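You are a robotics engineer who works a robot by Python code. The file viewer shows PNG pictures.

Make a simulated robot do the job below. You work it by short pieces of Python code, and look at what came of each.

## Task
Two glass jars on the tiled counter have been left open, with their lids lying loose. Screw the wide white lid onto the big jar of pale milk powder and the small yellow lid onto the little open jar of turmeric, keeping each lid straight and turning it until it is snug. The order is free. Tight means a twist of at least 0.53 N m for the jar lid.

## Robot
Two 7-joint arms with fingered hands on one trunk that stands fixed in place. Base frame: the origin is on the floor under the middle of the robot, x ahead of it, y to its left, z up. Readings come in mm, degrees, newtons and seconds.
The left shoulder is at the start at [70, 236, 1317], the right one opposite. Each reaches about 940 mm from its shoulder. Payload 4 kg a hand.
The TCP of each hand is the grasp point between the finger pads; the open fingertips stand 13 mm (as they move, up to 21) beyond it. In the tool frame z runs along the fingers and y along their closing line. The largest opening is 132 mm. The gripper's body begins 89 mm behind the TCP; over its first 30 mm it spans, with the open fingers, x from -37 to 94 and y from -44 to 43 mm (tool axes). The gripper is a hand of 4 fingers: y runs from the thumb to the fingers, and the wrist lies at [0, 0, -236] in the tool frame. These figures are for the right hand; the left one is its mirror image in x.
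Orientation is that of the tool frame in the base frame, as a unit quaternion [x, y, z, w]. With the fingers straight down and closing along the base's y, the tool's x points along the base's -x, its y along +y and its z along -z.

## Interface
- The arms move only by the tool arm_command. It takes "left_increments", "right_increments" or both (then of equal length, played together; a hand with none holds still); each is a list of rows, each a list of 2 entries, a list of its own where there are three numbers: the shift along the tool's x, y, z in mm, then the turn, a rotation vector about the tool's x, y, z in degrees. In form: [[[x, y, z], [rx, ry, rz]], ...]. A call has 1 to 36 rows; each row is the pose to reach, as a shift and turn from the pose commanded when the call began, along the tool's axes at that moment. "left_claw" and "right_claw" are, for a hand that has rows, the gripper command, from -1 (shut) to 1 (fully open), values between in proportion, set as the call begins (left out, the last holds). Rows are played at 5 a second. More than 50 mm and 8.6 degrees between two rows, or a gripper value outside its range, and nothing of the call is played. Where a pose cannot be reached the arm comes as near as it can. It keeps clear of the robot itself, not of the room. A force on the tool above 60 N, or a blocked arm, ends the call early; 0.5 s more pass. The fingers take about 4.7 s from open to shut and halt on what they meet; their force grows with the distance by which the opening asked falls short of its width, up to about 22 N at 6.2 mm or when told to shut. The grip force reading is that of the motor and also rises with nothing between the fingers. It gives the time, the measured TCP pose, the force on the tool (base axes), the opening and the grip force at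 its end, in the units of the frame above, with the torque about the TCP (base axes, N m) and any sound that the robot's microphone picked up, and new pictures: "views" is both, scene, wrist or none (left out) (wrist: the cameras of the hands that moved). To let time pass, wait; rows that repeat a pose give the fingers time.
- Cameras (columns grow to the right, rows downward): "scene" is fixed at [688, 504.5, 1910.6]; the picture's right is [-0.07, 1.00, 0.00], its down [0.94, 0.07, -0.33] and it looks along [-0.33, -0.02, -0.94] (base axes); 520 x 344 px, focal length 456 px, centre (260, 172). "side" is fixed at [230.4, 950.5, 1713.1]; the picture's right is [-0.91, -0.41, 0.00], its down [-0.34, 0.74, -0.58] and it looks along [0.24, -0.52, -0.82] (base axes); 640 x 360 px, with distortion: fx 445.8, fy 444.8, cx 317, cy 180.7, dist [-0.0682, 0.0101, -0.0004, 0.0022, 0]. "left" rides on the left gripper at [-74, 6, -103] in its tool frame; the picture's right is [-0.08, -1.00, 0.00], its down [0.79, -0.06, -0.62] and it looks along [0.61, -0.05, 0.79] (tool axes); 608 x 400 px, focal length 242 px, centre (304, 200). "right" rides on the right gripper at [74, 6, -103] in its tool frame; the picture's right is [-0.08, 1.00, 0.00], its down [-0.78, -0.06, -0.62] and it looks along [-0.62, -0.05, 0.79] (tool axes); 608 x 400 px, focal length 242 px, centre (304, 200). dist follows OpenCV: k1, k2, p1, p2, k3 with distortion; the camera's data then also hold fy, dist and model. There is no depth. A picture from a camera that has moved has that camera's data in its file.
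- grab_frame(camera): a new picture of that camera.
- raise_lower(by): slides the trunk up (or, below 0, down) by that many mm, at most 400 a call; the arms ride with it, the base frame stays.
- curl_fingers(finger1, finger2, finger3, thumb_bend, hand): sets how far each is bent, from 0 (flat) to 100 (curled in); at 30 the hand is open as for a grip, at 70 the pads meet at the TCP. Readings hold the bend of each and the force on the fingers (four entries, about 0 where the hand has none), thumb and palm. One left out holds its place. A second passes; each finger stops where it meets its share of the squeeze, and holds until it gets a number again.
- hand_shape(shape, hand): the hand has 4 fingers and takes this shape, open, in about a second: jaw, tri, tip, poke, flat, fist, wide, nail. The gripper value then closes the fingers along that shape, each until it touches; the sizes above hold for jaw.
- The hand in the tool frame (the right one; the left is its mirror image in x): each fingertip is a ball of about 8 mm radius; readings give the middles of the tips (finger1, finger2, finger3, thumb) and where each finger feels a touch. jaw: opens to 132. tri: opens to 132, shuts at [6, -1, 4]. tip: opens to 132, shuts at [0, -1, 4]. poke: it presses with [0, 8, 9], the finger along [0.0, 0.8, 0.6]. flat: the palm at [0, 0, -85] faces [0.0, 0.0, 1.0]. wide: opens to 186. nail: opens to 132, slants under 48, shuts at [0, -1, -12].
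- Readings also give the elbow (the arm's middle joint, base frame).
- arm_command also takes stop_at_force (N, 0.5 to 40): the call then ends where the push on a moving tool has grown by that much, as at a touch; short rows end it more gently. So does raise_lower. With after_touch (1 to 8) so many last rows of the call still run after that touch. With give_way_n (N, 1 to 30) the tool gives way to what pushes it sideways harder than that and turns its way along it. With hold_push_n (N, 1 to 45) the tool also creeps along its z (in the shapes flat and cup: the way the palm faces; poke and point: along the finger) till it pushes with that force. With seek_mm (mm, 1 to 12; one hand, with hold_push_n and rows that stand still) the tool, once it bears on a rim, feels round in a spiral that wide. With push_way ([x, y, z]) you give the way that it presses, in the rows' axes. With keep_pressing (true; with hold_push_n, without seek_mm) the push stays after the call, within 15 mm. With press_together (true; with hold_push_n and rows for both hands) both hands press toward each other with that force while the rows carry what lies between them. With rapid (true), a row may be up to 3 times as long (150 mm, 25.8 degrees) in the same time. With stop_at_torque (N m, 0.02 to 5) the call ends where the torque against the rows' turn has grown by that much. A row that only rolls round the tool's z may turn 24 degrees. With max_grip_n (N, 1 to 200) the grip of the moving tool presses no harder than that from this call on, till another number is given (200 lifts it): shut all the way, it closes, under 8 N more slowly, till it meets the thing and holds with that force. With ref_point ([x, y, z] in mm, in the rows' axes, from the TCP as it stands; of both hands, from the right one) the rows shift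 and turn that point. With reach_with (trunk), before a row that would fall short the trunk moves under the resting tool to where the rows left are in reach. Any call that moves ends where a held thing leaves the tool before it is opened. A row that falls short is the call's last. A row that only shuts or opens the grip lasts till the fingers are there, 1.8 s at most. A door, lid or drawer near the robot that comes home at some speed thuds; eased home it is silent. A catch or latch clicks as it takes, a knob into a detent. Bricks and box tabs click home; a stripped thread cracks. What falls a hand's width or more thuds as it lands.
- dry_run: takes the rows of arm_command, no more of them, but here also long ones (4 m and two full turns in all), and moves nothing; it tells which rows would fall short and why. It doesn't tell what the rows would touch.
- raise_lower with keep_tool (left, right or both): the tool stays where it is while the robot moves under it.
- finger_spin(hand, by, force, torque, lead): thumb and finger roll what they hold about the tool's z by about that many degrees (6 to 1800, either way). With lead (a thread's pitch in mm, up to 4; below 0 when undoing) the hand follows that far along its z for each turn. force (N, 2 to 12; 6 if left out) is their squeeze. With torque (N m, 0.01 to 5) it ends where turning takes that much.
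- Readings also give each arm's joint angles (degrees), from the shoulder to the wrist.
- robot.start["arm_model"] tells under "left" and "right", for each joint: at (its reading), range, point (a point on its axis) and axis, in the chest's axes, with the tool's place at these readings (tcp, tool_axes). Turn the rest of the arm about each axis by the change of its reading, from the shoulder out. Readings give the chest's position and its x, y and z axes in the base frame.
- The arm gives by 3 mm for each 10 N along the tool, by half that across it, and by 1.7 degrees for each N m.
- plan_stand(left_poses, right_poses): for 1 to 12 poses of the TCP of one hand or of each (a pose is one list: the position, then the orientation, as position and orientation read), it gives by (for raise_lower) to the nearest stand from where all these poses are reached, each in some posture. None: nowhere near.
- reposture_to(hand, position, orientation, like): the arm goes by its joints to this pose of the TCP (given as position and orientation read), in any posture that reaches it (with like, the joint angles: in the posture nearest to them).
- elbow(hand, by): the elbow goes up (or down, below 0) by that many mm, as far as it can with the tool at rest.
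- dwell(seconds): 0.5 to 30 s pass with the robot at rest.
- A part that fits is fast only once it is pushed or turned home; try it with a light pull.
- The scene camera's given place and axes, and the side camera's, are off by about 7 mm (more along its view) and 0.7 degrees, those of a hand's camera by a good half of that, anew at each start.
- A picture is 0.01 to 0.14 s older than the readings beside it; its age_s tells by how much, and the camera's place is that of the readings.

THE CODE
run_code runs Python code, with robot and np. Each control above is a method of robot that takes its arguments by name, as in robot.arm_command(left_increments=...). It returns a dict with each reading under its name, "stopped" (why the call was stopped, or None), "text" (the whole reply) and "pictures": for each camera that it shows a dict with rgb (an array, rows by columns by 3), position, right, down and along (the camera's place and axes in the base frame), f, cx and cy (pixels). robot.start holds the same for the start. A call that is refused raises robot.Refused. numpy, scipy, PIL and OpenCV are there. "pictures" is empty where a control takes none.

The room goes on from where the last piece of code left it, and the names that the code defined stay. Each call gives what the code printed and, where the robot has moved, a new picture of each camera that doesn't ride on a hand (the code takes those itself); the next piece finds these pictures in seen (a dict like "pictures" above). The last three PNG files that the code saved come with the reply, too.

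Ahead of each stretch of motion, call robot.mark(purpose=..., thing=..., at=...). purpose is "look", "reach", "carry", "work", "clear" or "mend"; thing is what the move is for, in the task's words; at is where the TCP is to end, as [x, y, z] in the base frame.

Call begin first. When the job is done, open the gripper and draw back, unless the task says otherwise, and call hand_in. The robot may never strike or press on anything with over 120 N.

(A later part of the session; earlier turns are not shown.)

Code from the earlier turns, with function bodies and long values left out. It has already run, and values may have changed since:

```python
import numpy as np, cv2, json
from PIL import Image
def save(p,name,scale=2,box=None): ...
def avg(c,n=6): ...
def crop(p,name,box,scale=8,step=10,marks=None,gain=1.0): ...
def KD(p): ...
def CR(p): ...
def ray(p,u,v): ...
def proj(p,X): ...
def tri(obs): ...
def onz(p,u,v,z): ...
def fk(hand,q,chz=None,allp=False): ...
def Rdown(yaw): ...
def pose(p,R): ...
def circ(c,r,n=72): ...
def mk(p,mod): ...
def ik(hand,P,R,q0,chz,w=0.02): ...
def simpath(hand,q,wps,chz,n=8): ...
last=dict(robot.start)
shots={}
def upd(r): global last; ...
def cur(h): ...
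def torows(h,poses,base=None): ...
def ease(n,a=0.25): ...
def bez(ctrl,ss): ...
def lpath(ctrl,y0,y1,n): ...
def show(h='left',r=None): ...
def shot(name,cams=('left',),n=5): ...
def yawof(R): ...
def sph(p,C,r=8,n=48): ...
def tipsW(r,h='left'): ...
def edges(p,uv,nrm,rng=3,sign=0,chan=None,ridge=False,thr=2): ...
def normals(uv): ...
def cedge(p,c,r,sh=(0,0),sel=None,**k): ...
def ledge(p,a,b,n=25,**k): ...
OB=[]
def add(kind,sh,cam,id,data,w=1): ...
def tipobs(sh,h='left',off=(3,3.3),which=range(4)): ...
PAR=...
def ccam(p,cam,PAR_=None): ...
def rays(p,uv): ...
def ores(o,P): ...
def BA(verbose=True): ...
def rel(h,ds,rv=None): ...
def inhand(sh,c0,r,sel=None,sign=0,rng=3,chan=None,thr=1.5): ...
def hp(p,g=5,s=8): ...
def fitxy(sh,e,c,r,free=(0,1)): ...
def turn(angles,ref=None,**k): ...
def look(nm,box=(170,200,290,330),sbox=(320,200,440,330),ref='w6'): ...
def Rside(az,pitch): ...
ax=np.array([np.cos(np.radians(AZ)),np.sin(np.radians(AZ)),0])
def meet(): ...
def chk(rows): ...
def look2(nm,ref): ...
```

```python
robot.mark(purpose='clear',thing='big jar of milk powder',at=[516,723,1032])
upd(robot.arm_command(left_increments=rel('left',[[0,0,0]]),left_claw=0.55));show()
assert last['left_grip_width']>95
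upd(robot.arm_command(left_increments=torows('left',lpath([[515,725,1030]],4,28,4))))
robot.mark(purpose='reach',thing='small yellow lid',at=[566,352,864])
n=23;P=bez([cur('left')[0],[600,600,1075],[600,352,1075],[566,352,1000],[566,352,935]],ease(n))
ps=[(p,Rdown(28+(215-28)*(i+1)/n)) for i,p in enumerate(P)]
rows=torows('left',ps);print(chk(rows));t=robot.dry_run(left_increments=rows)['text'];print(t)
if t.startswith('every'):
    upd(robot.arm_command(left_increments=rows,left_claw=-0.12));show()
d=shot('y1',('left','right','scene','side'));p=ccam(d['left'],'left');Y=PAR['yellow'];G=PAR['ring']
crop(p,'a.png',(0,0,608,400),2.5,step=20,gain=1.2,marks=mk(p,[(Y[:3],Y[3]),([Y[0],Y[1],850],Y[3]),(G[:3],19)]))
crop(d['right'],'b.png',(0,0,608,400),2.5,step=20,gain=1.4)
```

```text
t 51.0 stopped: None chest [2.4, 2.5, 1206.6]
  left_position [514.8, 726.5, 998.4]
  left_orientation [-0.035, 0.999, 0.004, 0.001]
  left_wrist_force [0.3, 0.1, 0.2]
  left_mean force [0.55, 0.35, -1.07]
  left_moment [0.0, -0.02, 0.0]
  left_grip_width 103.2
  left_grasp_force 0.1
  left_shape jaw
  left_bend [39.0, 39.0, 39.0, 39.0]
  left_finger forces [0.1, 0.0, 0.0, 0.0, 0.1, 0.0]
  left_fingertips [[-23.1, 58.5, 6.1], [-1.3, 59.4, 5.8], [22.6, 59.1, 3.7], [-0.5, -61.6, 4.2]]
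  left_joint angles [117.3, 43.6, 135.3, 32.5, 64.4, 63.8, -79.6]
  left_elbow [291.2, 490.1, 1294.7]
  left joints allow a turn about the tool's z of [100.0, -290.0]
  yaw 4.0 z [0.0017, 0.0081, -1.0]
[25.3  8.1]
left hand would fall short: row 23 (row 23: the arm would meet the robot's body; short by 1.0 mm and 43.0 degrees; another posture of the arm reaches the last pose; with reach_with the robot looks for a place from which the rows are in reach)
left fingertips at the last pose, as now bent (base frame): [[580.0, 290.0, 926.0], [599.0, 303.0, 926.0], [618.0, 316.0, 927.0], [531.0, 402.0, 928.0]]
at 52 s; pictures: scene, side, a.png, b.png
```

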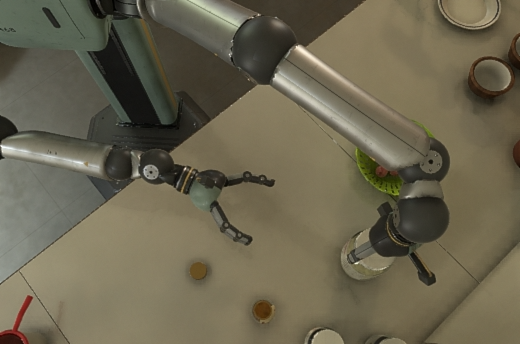

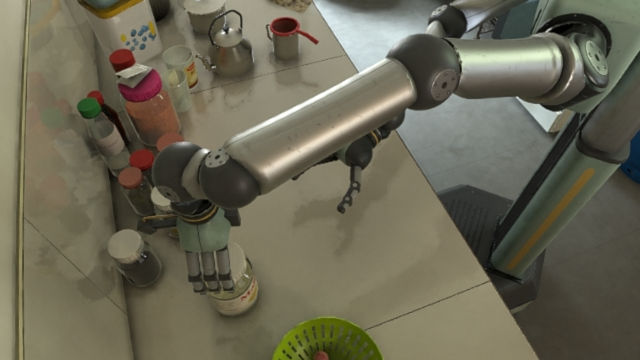

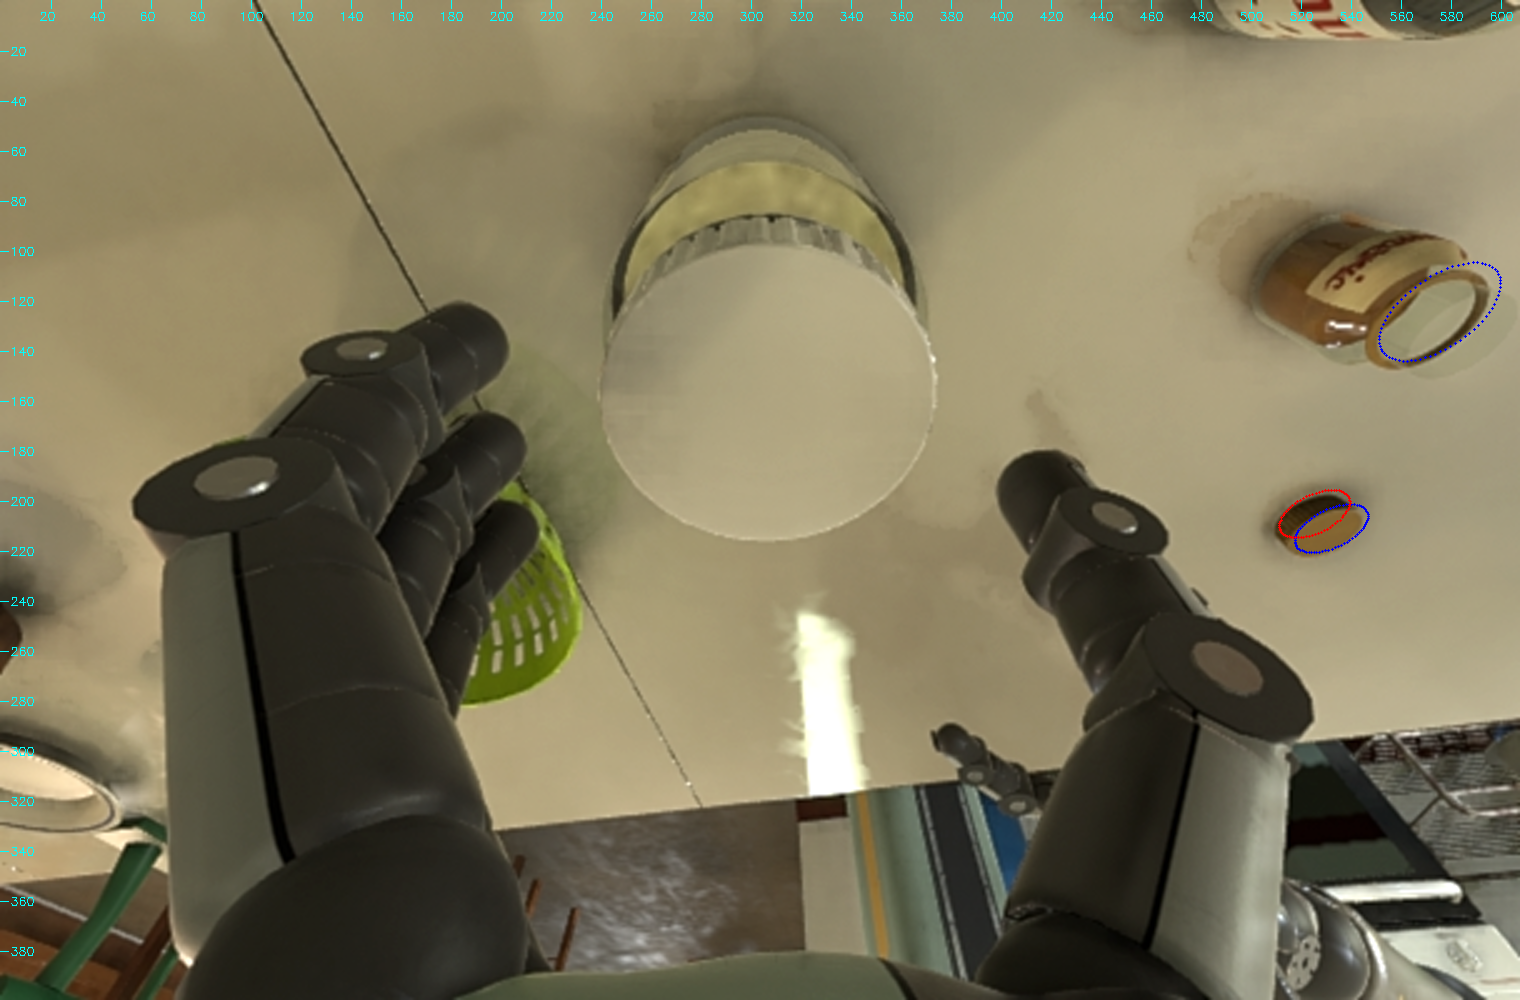

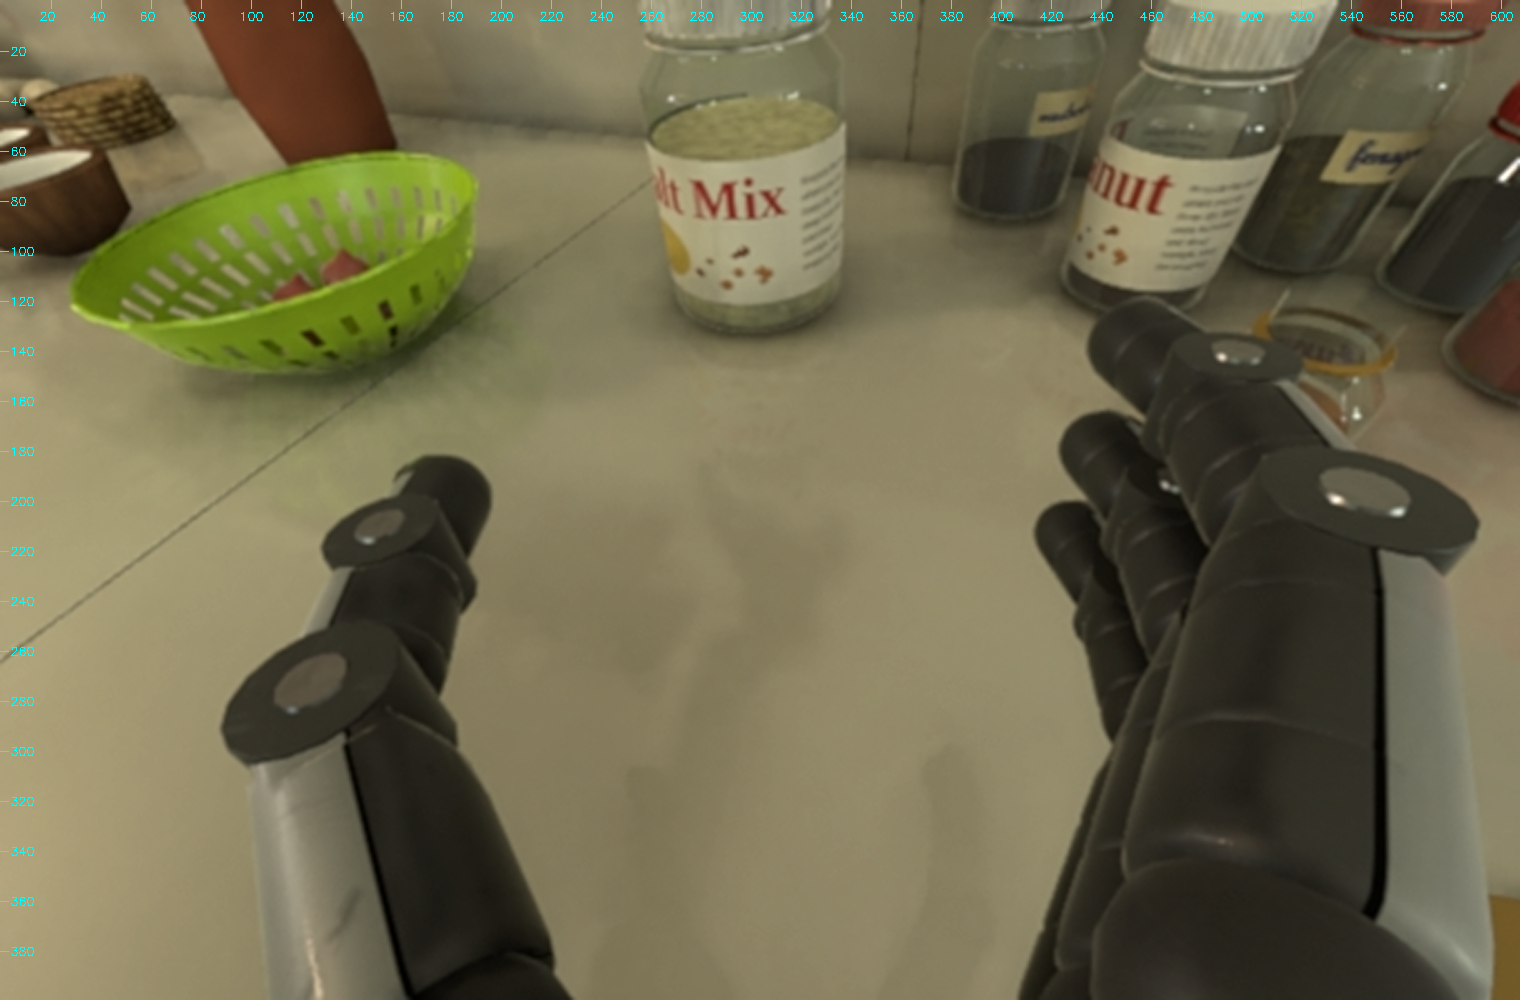

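```python
def toyellow(y1,y2,n=None,zh=935):
    y0=yawof(cur('left')[1]);n=n or max(16,int(np.ceil((y1-y0)/8.3)))
    P=bez([cur('left')[0],[600,600,1075],[600,352,1075],[566,352,1000],[566,352,zh]],ease(n))
    a=[(p,Rdown(y0+(y1-y0)*(i+1)/n)) for i,p in enumerate(P)]
    b=[([566,352,zh+(864-zh)*s],Rdown(y1+(y2-y1)*s)) for s in(.25,.5,.75,1)]
    return a,b
for y1,y2 in[(150,150),(180,180),(200,200),(205,235),(215,242),(235,242)]:
    a,b=toyellow(y1,y2);c=[([580,380,950],Rdown(y2)),([646,504,955],Rdown(y2+10)),([646,504,925],Rdown(y2+10))]
    print(y1,y2,len(a),robot.dry_run(left_increments=torows('left',a+b+c))['text'].split('\n')[0])
show()
```

```text
150 150 16 every row is in reach
180 180 19 every row is in reach
200 200 21 left hand would fall short: row 27, 28 (row 27: joint 5, 7 at its end (1 is at the shoulder); short by 10.0 mm and 27.0 degrees; another posture of the arm reaches the last pose; with reach_with the robot looks for a place from which the rows are in reach)
205 235 22 left hand would fall short: row 23, 24, 25, 26, 27, 28 (row 23: the arm would meet the robot's body; short by 3.0 mm and 43.0 degrees; another posture of the arm reaches the last pose; with reach_with the robot looks for a place from which the rows are in reach)
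215 242 23 left hand would fall short: row 23, 24, 25, 26, 27, 28, 29 (row 23: the arm would meet the robot's body; short by 1.0 mm and 42.0 degrees; another posture of the arm reaches the last pose; with reach_with the robot looks for a place from which the rows are in reach)
235 242 25 left hand would fall short: row 22, 23, 24, 25, 26, 27, 28, 29, 30, 31 (row 22: the arm would meet the robot's body; short by 2.0 mm and 47.0 degrees; another posture of the arm reaches the last pose; with reach_with the robot looks for a place from which the rows are in reach)
t 52.3 stopped: None chest [2.5, 2.3, 1206.6]
  left_position [514.4, 725.5, 1031.7]
  left_orientation [-0.245, 0.97, -0.002, -0.001]
  left_wrist_force [0.8, 0.7, -0.3]
  left_moment [-0.01, 0.0, 0.05]
  left_grip_width 103.2
  left_grasp_force 0.0
  left_shape jaw
  left_bend [39.0, 39.0, 39.0, 39.0]
  left_finger forces [0.0, 0.1, 0.0, 0.0, 0.0, 0.0]
  left_fingertips [[-23.1, 58.5, 6.1], [-1.3, 59.4, 5.8], [22.6, 59.1, 3.7], [-0.5, -61.6, 4.2]]
  left_joint angles [124.5, 42.1, 137.4, 38.0, 54.4, 69.8, -64.4]
  left_elbow [282.9, 486.1, 1324.2]
  left joints allow a turn about the tool's z of [120.0, -270.0]
  yaw 28.4 z [-0.001, -0.0044, -1.0]
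at 52 s; pictures: scene, side
```

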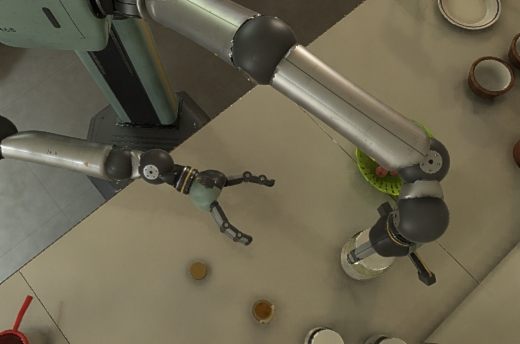

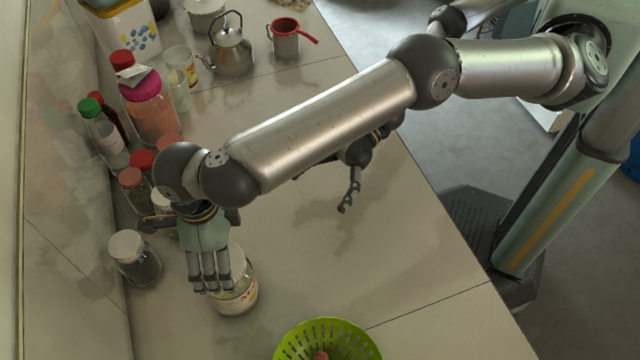

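```python
def torows(h,poses,base=None):
    p,R=base or cur(h);out=[];prev=np.zeros(3)
    for P,Q in poses:
        v=np.degrees((R.inv()*Q).as_rotvec());n=np.linalg.norm(v)
        if n>1e-6:
            w=v/n*(n-360)
            if np.linalg.norm(w-prev)<np.linalg.norm(v-prev): v=w
        prev=v;out.append([R.inv().apply(np.array(P)-p).tolist(),v.tolist()])
    return out
a,b=toyellow(210,238);c=[([580,380,950],Rdown(240)),([646,504,955],Rdown(245)),([646,504,925],Rdown(245))]
t=robot.dry_run(left_increments=torows('left',a+b+c))['text'];print(t)
if t.startswith('every'):
    robot.mark(purpose='reach',thing='small yellow lid',at=[566,352,864])
    upd(robot.arm_command(left_increments=torows('left',a),left_claw=-0.12));show()
    d=shot('y2',('left','right','scene','side'));p=ccam(d['left'],'left')
    crop(p,'a.png',(0,0,608,400),2.5,step=20,gain=1.2,marks=mk(p,[(Y[:3],Y[3]),([Y[0],Y[1],850],Y[3]),(G[:3],19)]))
```

```text
every row is in reach
left fingertips at the last pose, as now bent (base frame): [[690.0, 457.0, 917.0], [700.0, 478.0, 917.0], [710.0, 499.0, 918.0], [591.0, 529.0, 919.0]]
t 57.7 stopped: None chest [4.0, 1.7, 1207.6]
  left_position [567.6, 351.3, 932.4]
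  left_orientation [0.967, 0.255, 0.002, 0.0]
  left_wrist_force [0.2, 0.5, 0.0]
  left_moment [0.0, 0.02, 0.0]
  left_grip_width 58.2
  left_grasp_force 0.1
  left_shape jaw
  left_bend [52.0, 52.0, 53.0, 52.0]
  left_finger forces [0.0, 0.1, 0.0, 0.1, 0.0, 0.0]
  left_fingertips [[-22.6, 37.3, 4.4], [0.1, 36.6, 5.0], [22.5, 37.7, 4.8], [0.4, -38.6, 3.9]]
  left_joint angles [126.4, -12.3, 140.7, 96.3, 45.0, 30.7, 129.1]
  left_elbow [361.4, 178.0, 1389.4]
  left joints allow a turn about the tool's z of [180.0, -40.0]
  yaw -150.5 z [0.0039, 0.001, -1.0]
at 58 s; pictures: scene, side, a.png
```

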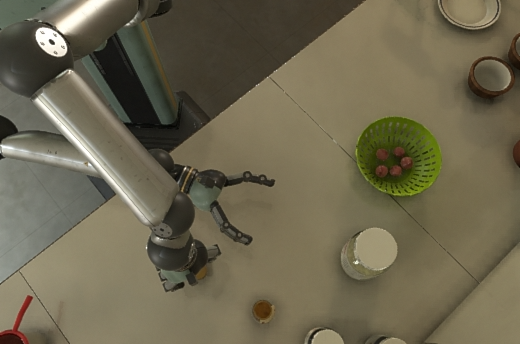

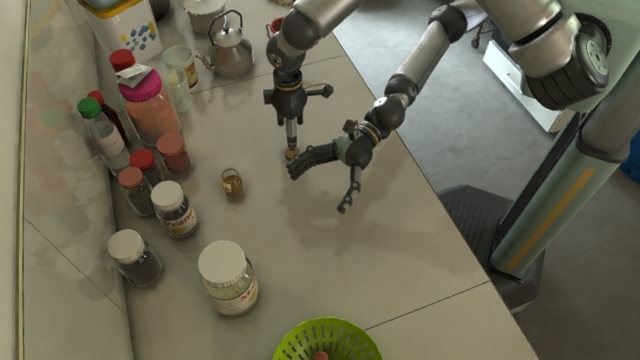

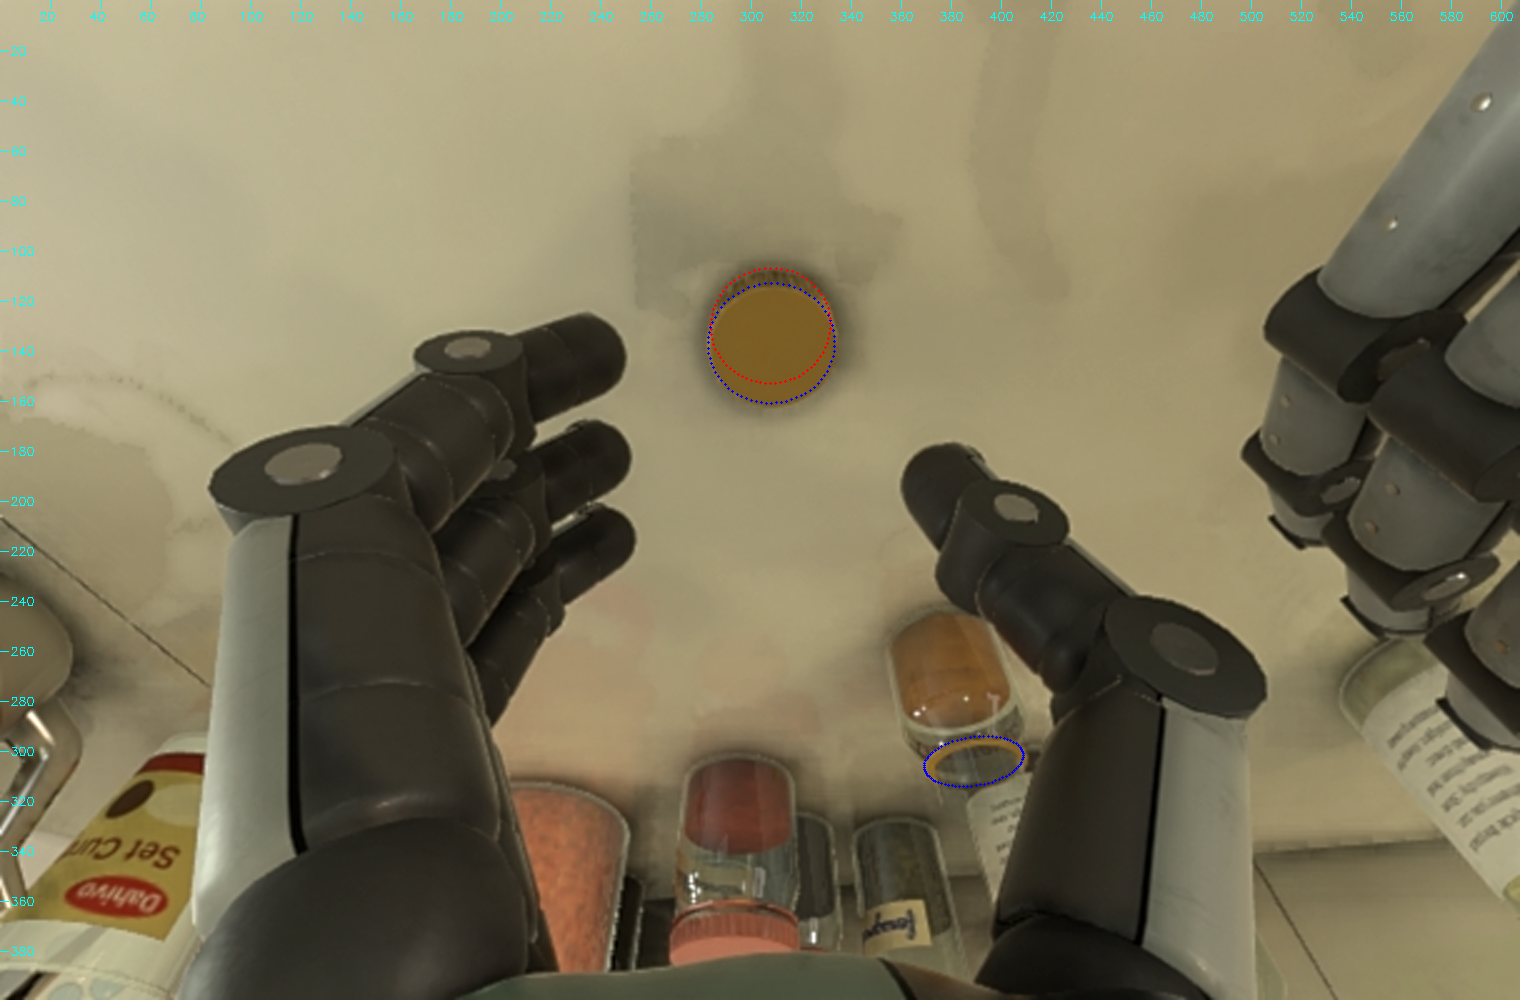

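```python
e=cedge(p,Y[:3],Y[3],sign=1,rng=2.5,chan=[0,0,1],sel=lambda u,n:n[:,1]>-.4);e=np.r_[e,cedge(p,Y[:3],Y[3],sign=-1,rng=2.5,chan=[1,0,0],sel=lambda u,n:n[:,1]<-.6)]
cy,oy=fitxy('y2',e,Y[:3],Y[3],(0,1,3))
tg=np.r_[cy[:2],868.5]-Rdown(236).apply([0,-1,0])
P=bez([cur('left')[0],np.r_[tg[:2],905],tg],ease(6,.35))
upd(robot.arm_command(left_increments=torows('left',[(q,Rdown(209.5+26.5*min(1,(i+1)/5))) for i,q in enumerate(P)])));show()
d=shot('y3',('left',));p=ccam(d['left'],'left')
e=cedge(p,cy[:3],cy[3],sign=1,rng=4,chan=[0,0,1],sel=lambda u,n:n[:,1]>-.3);e=np.r_[e,cedge(p,cy[:3],cy[3],sign=-1,rng=4,chan=[1,0,0],sel=lambda u,n:n[:,1]<-.6)]
cy3,oy3=fitxy('y3',e,cy[:3],cy[3],(0,1,3))
crop(p,'a.png',(180,90,440,280),5,step=20,gain=1.4,marks=mk(p,[(cy3[:3],cy3[3]),([cy3[0],cy3[1],850],cy3[3])]))
```

```text
world [566.41 352.58 863.6   19.11] tool [-0.67 -1.77 68.8 ] rms 0.39 67
t 59.3 stopped: None chest [4.1, 1.6, 1208.0]
  left_position [565.8, 351.6, 867.7]
  left_orientation [0.881, 0.473, -0.001, -0.001]
  left_wrist_force [0.3, 0.1, -0.6]
  left_moment [0.03, 0.02, 0.0]
  left_grip_width 58.2
  left_grasp_force 0.1
  left_shape jaw
  left_bend [52.0, 52.0, 53.0, 52.0]
  left_finger forces [0.0, 0.0, 0.1, 0.0, 0.0, 0.1]
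  left_fingertips [[-22.6, 37.3, 4.4], [0.1, 36.6, 5.0], [22.5, 37.7, 4.8], [0.4, -38.6, 3.9]]
  left_joint angles [119.9, -9.9, 144.0, 94.6, 39.9, 25.9, 154.3]
  left_elbow [380.2, 196.1, 1358.2]
  left joints allow a turn about the tool's z of [340.0, -20.0]
  yaw -123.5 z [-0.0027, 0.0008, -1.0]
world [565.8  352.73 863.6   19.11] tool [ 0.94 -0.61  4.1 ] rms 0.43 65
at 59 s; pictures: scene, side, a.png
```

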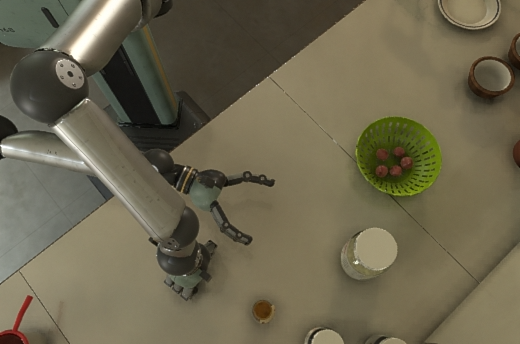

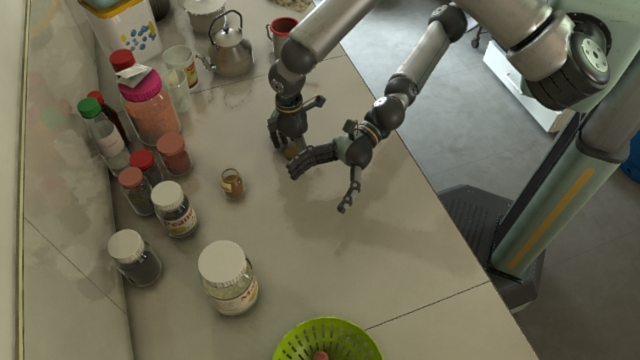

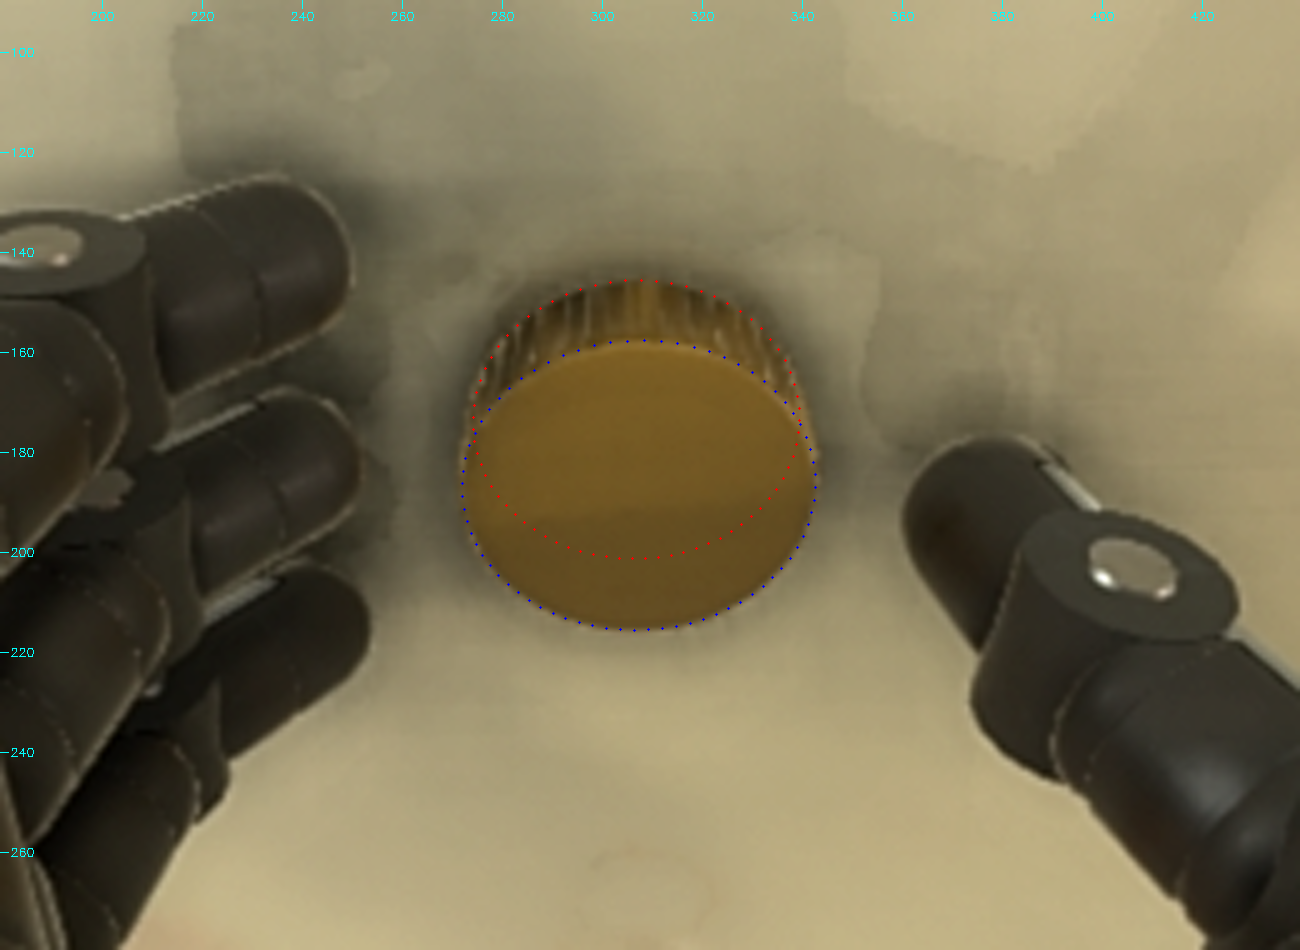

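```python
upd(robot.arm_command(left_increments=[[[.7,0,z],[0,0,0]] for z in(2,3.3,4.3,5.2,6,6.8)],stop_at_force=2.5));show()
upd(robot.arm_command(left_increments=[[[0,0,0],[0,0,0]]],left_claw=-1));show()
d=shot('y4',('left',));p=ccam(d['left'],'left')
crop(p,'a.png',(180,90,440,280),5,step=20,gain=1.6,marks=mk(p,[(cy3[:3],cy3[3]),([cy3[0],cy3[1],850],cy3[3])]))
```

```text
t 60.8 stopped: stopped in row 5 (left hand): the force on the tool changed by as much as was asked; the commanded pose now lies on the row's line, as far along as the tool got chest [4.0, 1.6, 1207.9]
  left_position [566.9, 353.9, 864.3]
  left_orientation [0.882, 0.471, 0.0, 0.001]
  left_wrist_force [-0.8, -0.2, 0.7]
  left_moment [0.0, -0.02, -0.03]
  left_grip_width 58.3
  left_grasp_force 0.1
  left_shape jaw
  left_bend [52.0, 52.0, 53.0, 52.0]
  left_finger forces [0.1, 0.6, 0.1, 0.0, 0.0, 0.1]
  left_fingertips [[-22.6, 37.3, 4.4], [0.1, 36.6, 5.0], [22.5, 37.7, 4.8], [0.4, -38.6, 3.9]]
  left_touch [None, [1.4, 38.4, 14.2], None, None]
  left_joint angles [119.3, -9.6, 144.1, 94.1, 39.8, 25.6, 154.3]
  left_elbow [385.6, 196.8, 1353.2]
  left joints allow a turn about the tool's z of [340.0, -20.0]
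  stopped in row 5 (left hand) the force on the tool changed by as much as was asked; the commanded pose now lies on the row's line, as far along as the tool got
  yaw -123.8 z [0.0009, -0.0018, -1.0]
t 64.3 stopped: None chest [4.0, 1.6, 1207.9]
  left_position [566.9, 353.9, 864.1]
  left_orientation [0.882, 0.471, 0.0, 0.001]
  left_wrist_force [-0.2, 0.1, 2.5]
  left_mean force [0.26, -0.07, 1.36]
  left_moment [0.0, -0.02, -0.02]
  left_grip_width 24.3
  left_grasp_force 22.6
  left_shape jaw
  left_bend [69.0, 60.0, 71.0, 60.0]
  left_finger forces [7.4, 7.2, 6.3, 0.0, 20.3, 0.0]
  left_fingertips [[-22.4, 10.5, 5.4], [0.2, 24.9, 4.5], [22.3, 7.5, 5.1], [0.0, -25.9, 4.1]]
  left_touch [[-18.7, 8.1, 3.9], [0.2, 20.0, 5.1], [17.4, 4.7, 4.0], [-1.0, -19.4, 2.2]]
  left_joint angles [119.3, -9.6, 144.1, 94.1, 39.8, 25.7, 154.3]
  left_elbow [385.6, 196.8, 1353.2]
  left joints allow a turn about the tool's z of [340.0, -20.0]
  yaw -123.8 z [0.0009, -0.0018, -1.0]
at 64 s; pictures: scene, side, a.png
```

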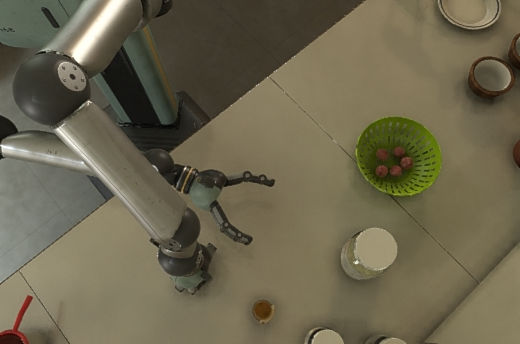

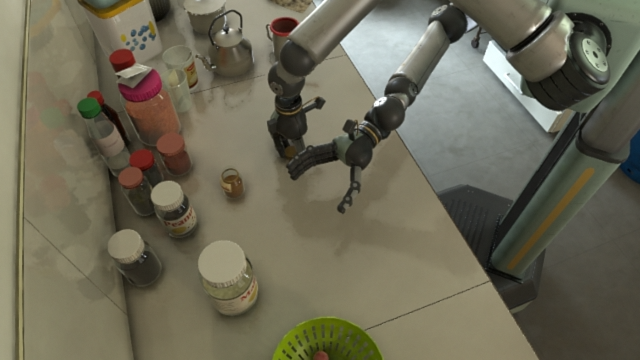

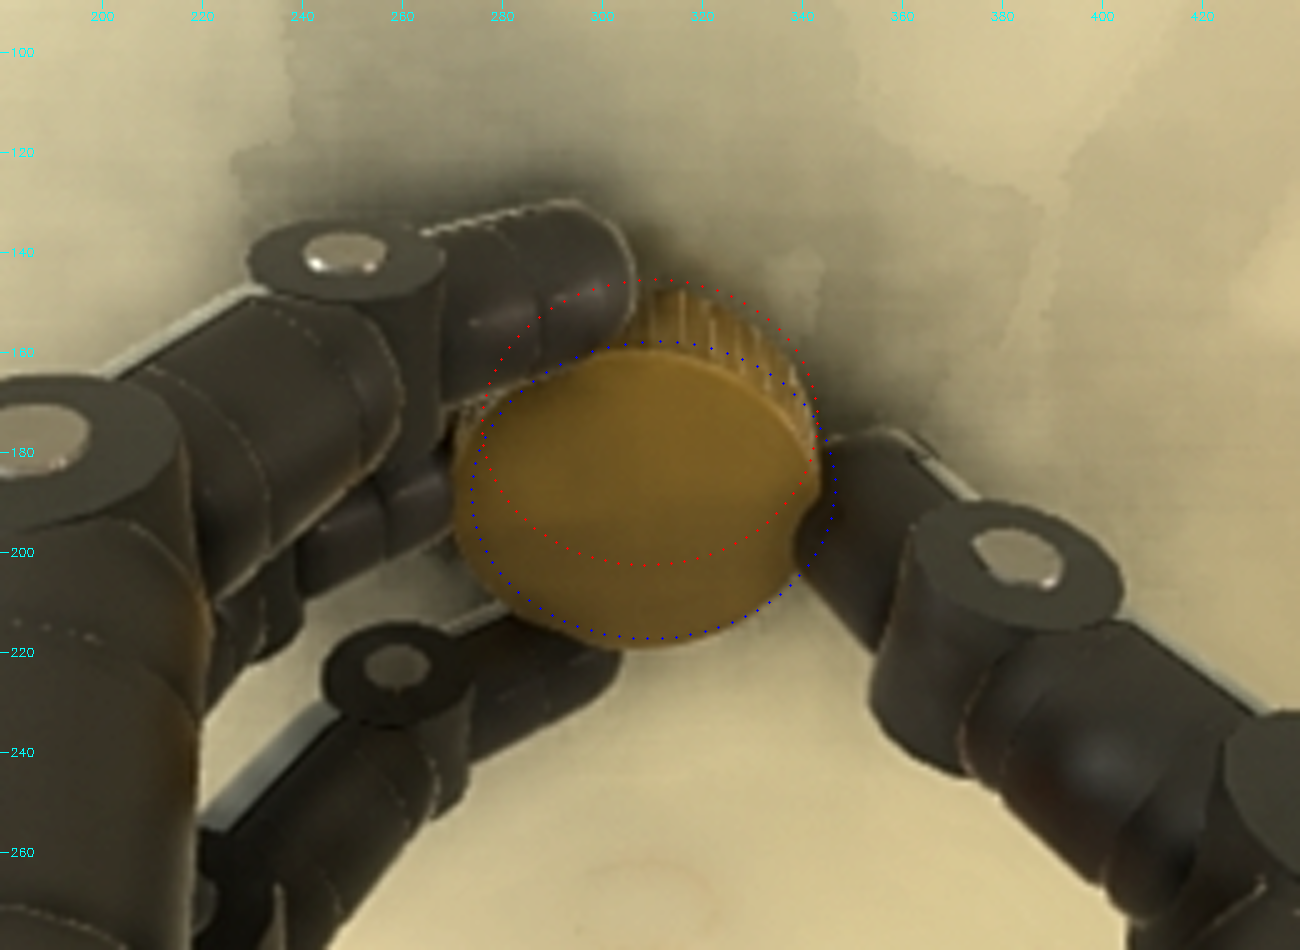

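```python
YC=[.5,.2,-.7]
def ringobs(sh,shift=(0,0),rng=2.5,sel=None):
    p=ccam(shots[sh]['left'],'left');G=PAR['ring']
    return cedge(p,G[:3],17.8,sh=shift,sign=1,ridge=True,rng=rng,chan=YC,thr=2.5,sel=sel)
PAR['ring'][3]=17.8
for sh,s_ in[('y2',(0,.5)),('y4',(0,0)),('w1',(0,0))]:
    e=ringobs(sh,s_,3);print(sh,len(e));add('c',sh,'left','ring',e)
add('pc','y1','left','ring',[570,126.5],.4)
BA(False);G=PAR['ring']
tg=np.r_[G[:2],968]
robot.mark(purpose='carry',thing='small yellow lid',at=[float(G[0]),float(G[1]),932])
p0=cur('left')[0]
ps=lpath([p0+[0,0,90],np.r_[tg[:2]-[15,28],985],tg],236.2,238,10)
upd(robot.arm_command(left_increments=torows('left',ps)));show()
d=shot('y5',('left','right','scene','side'));p=ccam(d['left'],'left')
crop(p,'a.png',(220,60,400,240),6,step=10,gain=1.4,marks=mk(p,[(G[:3],G[3]),([G[0],G[1],927],15.5)]))
q=ccam(shots['y4']['left'],'left');uv=proj(q,G[:3])[0].astype(int)
crop(q,'b.png',(uv[0]-50,uv[1]-85,uv[0]+50,min(400,uv[1]+40)),8,gain=1.5,marks=mk(q,[(G[:3],G[3]),([G[0],G[1],927],15.5),([G[0],G[1],898],25),([G[0],G[1],853],25)]))
```

```text
y2 65
y4 0
w1 55
Traceback (most recent call last):
  File "code9", line 81, in BA
    s=least_squares(f,x0,loss='soft_l1',x_scale='jac');PAR.update(un(s.x));sd=un(np.sqrt(np.diag(np.linalg.inv(s.jac.T@s.jac))))
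  File "code9", line 78, in f
    P=un(x);r=[ores(o,P)*o[5]/.5*min(1,np.sqrt((4 if o[0]=='c' else 2)/len(o[4]))) for o in OB]
               ~~~~^^^^^
  File "code9", line 65, in ores
    d=rays(p,uv)
  File "code9", line 59, in rays
    K,D=KD(p);x=cv2.undistortPoints(np.array(uv,float).reshape(-1,1,2),K,D)[:,0];d=np.c_[x,np.ones(len(x))]@CR(p);return d/np.linalg.norm(d,axis=1)[:,None]
                ~~~~~~~~~~~~~~~~~~~^^^^^^^^^^^^^^^^^^^^^^^^^^^^^^^^^^^^^^^^
cv2.error: OpenCV(4.12.0) /io/opencv/modules/calib3d/src/undistort.dispatch.cpp:347: error: (-215:Assertion failed) CV_IS_MAT(_src) && CV_IS_MAT(_dst) && (_src->rows == 1 || _src->cols == 1) && (_dst->rows == 1 || _dst->cols == 1) && _src->cols + _src->rows - 1 == _dst->rows + _dst->cols - 1 && (CV_MAT_TYPE(_src->type) == CV_32FC2 || CV_MAT_TYPE(_src->type) == CV_64FC2) && (CV_MAT_TYPE(_dst->type) == CV_32FC2 || CV_MAT_TYPE(_dst->type) == CV_64FC2) in function 'cvUndistortPointsInternal'
at 64 s; pictures: none, as the robot has not moved
```

```python
OB[:]=[o for o in OB if o[4].size]
BA(False);G=PAR['ring']
tg=np.r_[G[:2],968]
assert np.linalg.norm(G[:2]-[646,504])<5
robot.mark(purpose='carry',thing='small yellow lid',at=[float(G[0]),float(G[1]),932])
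p0=cur('left')[0]
ps=lpath([p0+[0,0,90],np.r_[tg[:2]-[15,28],985],tg],236.2,238,10)
upd(robot.arm_command(left_increments=torows('left',ps)));show()
d=shot('y5',('left','right','scene','side'));p=ccam(d['left'],'left')
crop(p,'a.png',(220,60,400,240),6,step=10,gain=1.4,marks=mk(p,[(G[:3],G[3]),([G[0],G[1],927],15.5)]))
q=ccam(shots['y2']['left'],'left');uv=proj(q,G[:3])[0].astype(int)
crop(q,'b.png',(uv[0]-55,uv[1]-75,uv[0]+45,min(400,uv[1]+40)),9,gain=1.5,marks=mk(q,[(G[:3],G[3]),([G[0],G[1],927],15.5),([G[0],G[1],898],25),([G[0],G[1],853],25)]))
q=ccam(shots['y1']['left'],'left')
crop(hp(q,5,12),'c.png',(490,70,608,170),9,marks=mk(q,[(G[:3],G[3]),([G[0],G[1],927],15.5),([G[0],G[1],898],25),([G[0],G[1],853],25)]))
```

```text
scene [ 0.26  1.04 -4.04  0.12 -0.06  0.6 ] +- [3.72 3.9  2.94 0.21 0.2  0.17]
side [  0.66  -0.02 -14.16  -0.14   0.14   0.3 ] +- [3.5  3.19 3.12 0.17 0.2  0.21]
left [-3.37 -1.18  0.18  0.15  0.66 -0.12] +- [0.54 0.44 0.42 0.16 0.19 0.12]
right [-0.75  0.2   2.03 -0.03 -0.19  0.19] +- [2.18 1.74 2.44 0.21 0.25 0.22]
Z [850.44] +- [1.11]
white [445.78 430.16 869.39  41.33] +- [0.3  0.4  0.7  0.23]
yellow [565.67 351.96 863.93  18.86] +- [1.   0.65 0.98 0.43]
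big [514.8  729.32 980.17  39.7 ] +- [0.71 1.11 0.89 0.31]
ring [645.12 504.12 912.94  17.74] +- [0.68 0.86 0.71 0.32]
s1 [  0.78 312.83] +- [0.   2.24]
s2 [   0.78 -459.72] +- [0.01 4.19]
e1 [ 45.52 484.87] +- [1.65 1.48]
e2 [590.06 -61.66] +- [1.9  2.17]
t 66.8 stopped: None chest [4.9, 4.1, 1207.3]
  left_position [643.6, 503.1, 967.7]
  left_orientation [0.875, 0.483, 0.0, -0.002]
  left_wrist_force [-0.6, 0.3, 0.4]
  left_moment [-0.01, 0.0, -0.02]
  left_grip_width 24.3
  left_grasp_force 21.6
  left_shape jaw
  left_bend [69.0, 60.0, 71.0, 60.0]
  left_finger forces [7.4, 6.9, 6.3, 0.1, 20.5, 0.0]
  left_fingertips [[-22.4, 10.5, 5.4], [0.2, 24.9, 4.5], [22.3, 7.5, 5.1], [0.0, -25.9, 4.1]]
  left_touch [[-18.8, 8.9, 3.9], [-1.0, 18.8, 4.5], [17.9, 4.6, 4.4], [-1.0, -18.7, 1.6]]
  left_joint angles [119.1, 14.0, 143.7, 58.9, 44.7, 53.4, 156.0]
  left_elbow [372.4, 338.8, 1345.8]
  left joints allow a turn about the tool's z of [360.0, -20.0]
  yaw -122.2 z [-0.0019, 0.0035, -1.0]
at 67 s; pictures: scene, side, a.png, b.png, c.png
```

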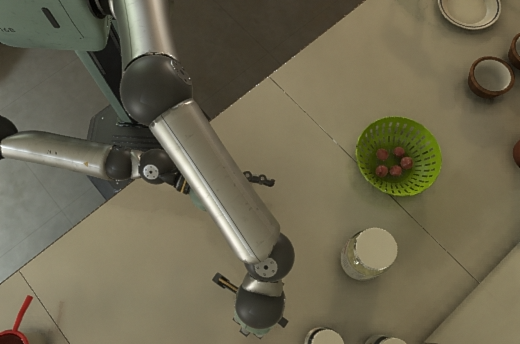

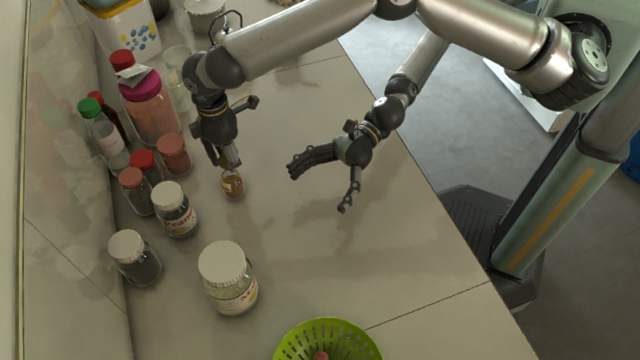

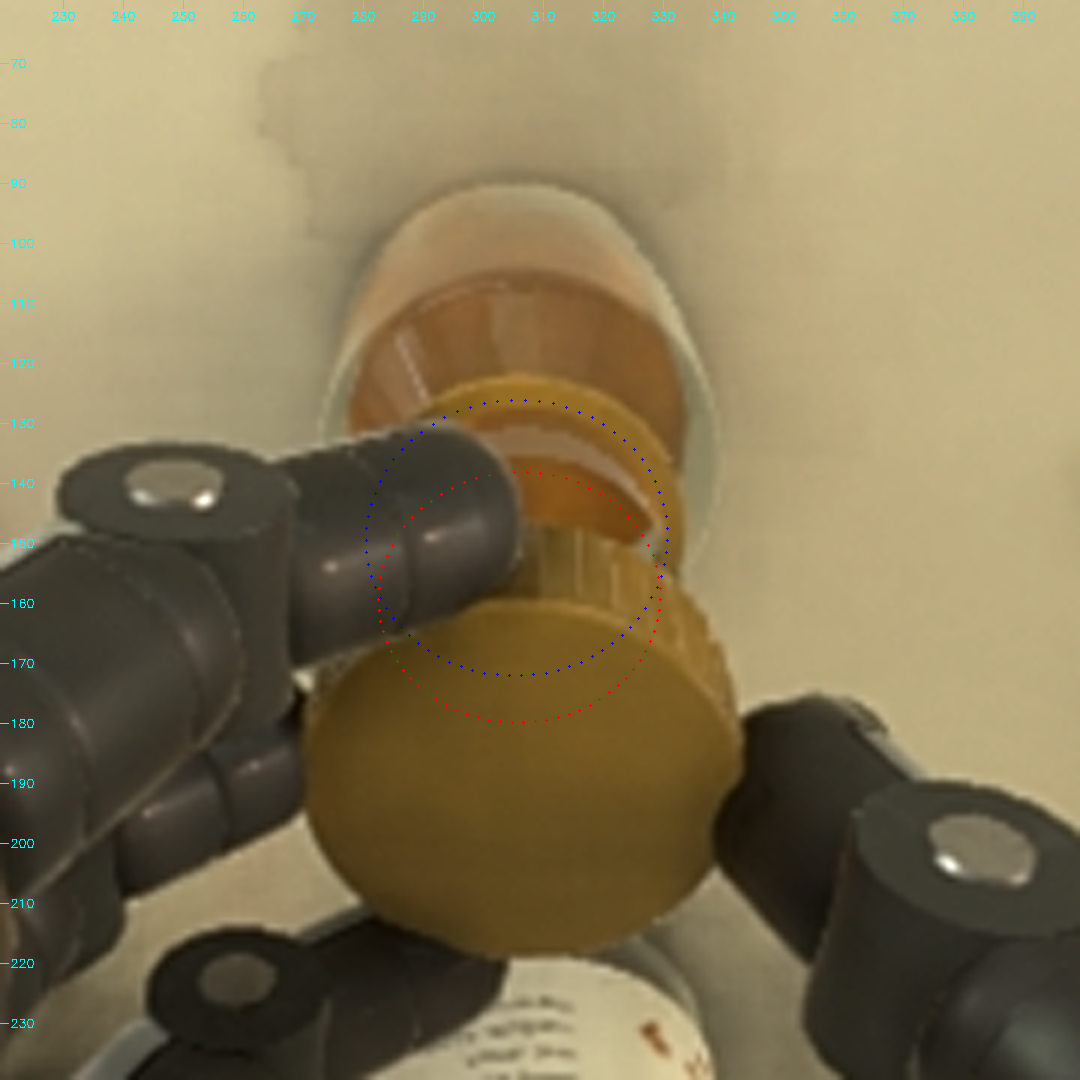

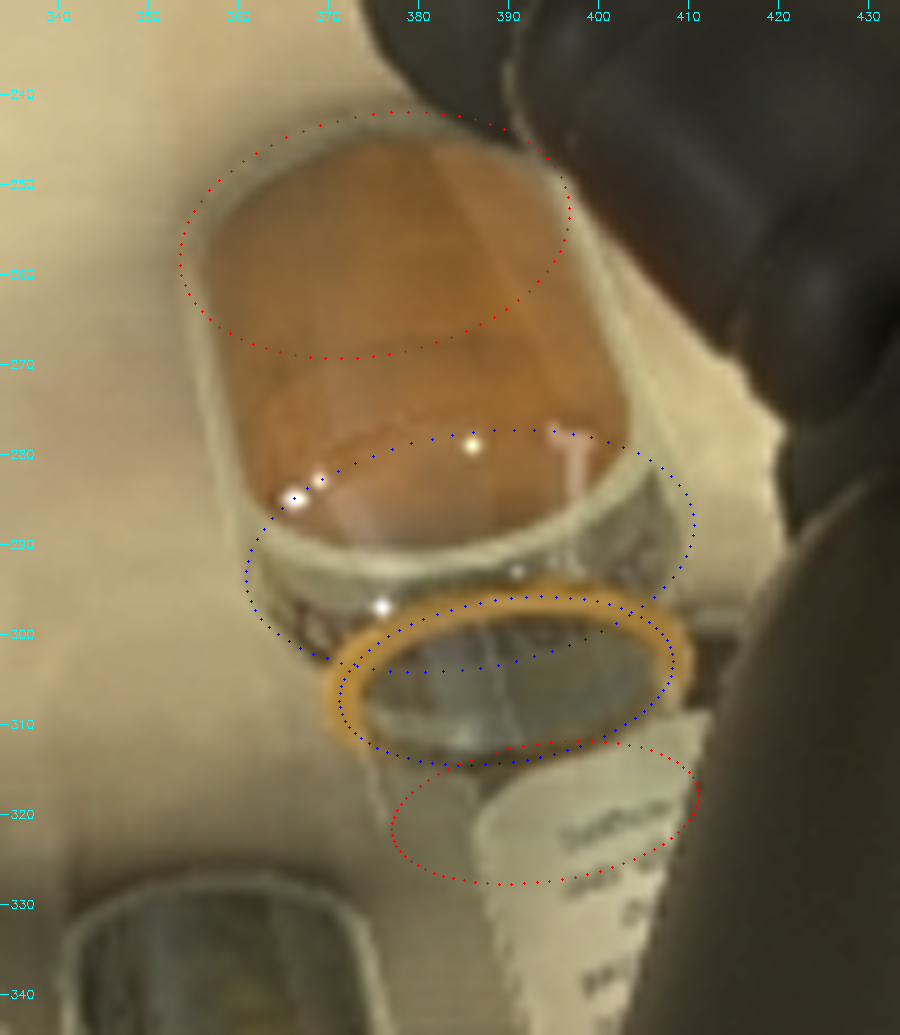

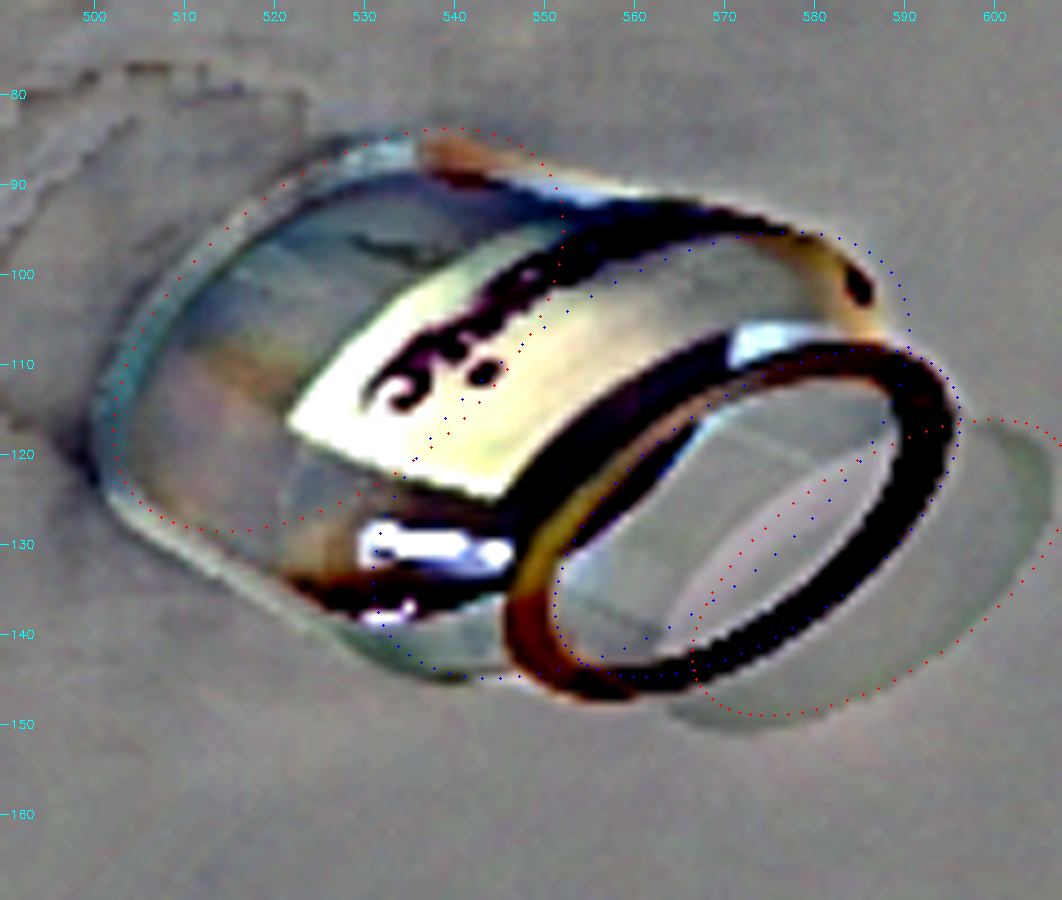

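```python
T,R=cur('left')
eo=cedge(p,[G[0],G[1],911.3],19.2,sign=-1,rng=3,chan=[0,1,-.5],sel=lambda u,n:(n[:,1]<-.2)&(u[:,0]>294),sh=(0,-1))
c1,o1=fitxy('y5',eo,[G[0],G[1],911.3],19.2)
eb=cedge(p,[G[0],G[1],853],25,sign=-1,rng=3,sel=lambda u,n:(n[:,1]<-.6))
cb,ob=fitxy('y5',eb,[G[0],G[1],853],25)
c0=T+R.apply([0,0,.5])
el=np.r_[cedge(p,c0,19.1,sign=-1,rng=3,chan=[1,0,-1],sel=lambda u,n:(n[:,1]>-.3)&~((n[:,0]>.8)&(n[:,1]>-.1))),cedge(p,c0,19.1,sign=-1,rng=2,chan=[1,0,0],sel=lambda u,n:(n[:,1]<-.6)&(u[:,0]>300),thr=1)]
c2,o2=fitxy('y5',el,c0,19.1)
crop(p,'a.png',(250,75,370,230),8,step=10,gain=1.4,marks=mk(p,[(c1[:3],c1[3]),(c2[:3],c2[3]),(c2[:3]-[0,0,13.6],c2[3]),(cb[:3],cb[3])])+[(eo,(0,255,0)),(el,(0,255,0))])
```

```text
world [644.16 503.66 911.3   19.2 ] tool [ 0.66  0.37 56.4 ] rms 0.17 19
world [644.44 503.88 853.    25.  ] tool [  0.89   0.7  114.7 ] rms 0.3 20
world [643.8  501.01 967.2   19.1 ] tool [-1.66  1.28  0.49] rms 1.22 32
at 67 s; pictures: a.png
```

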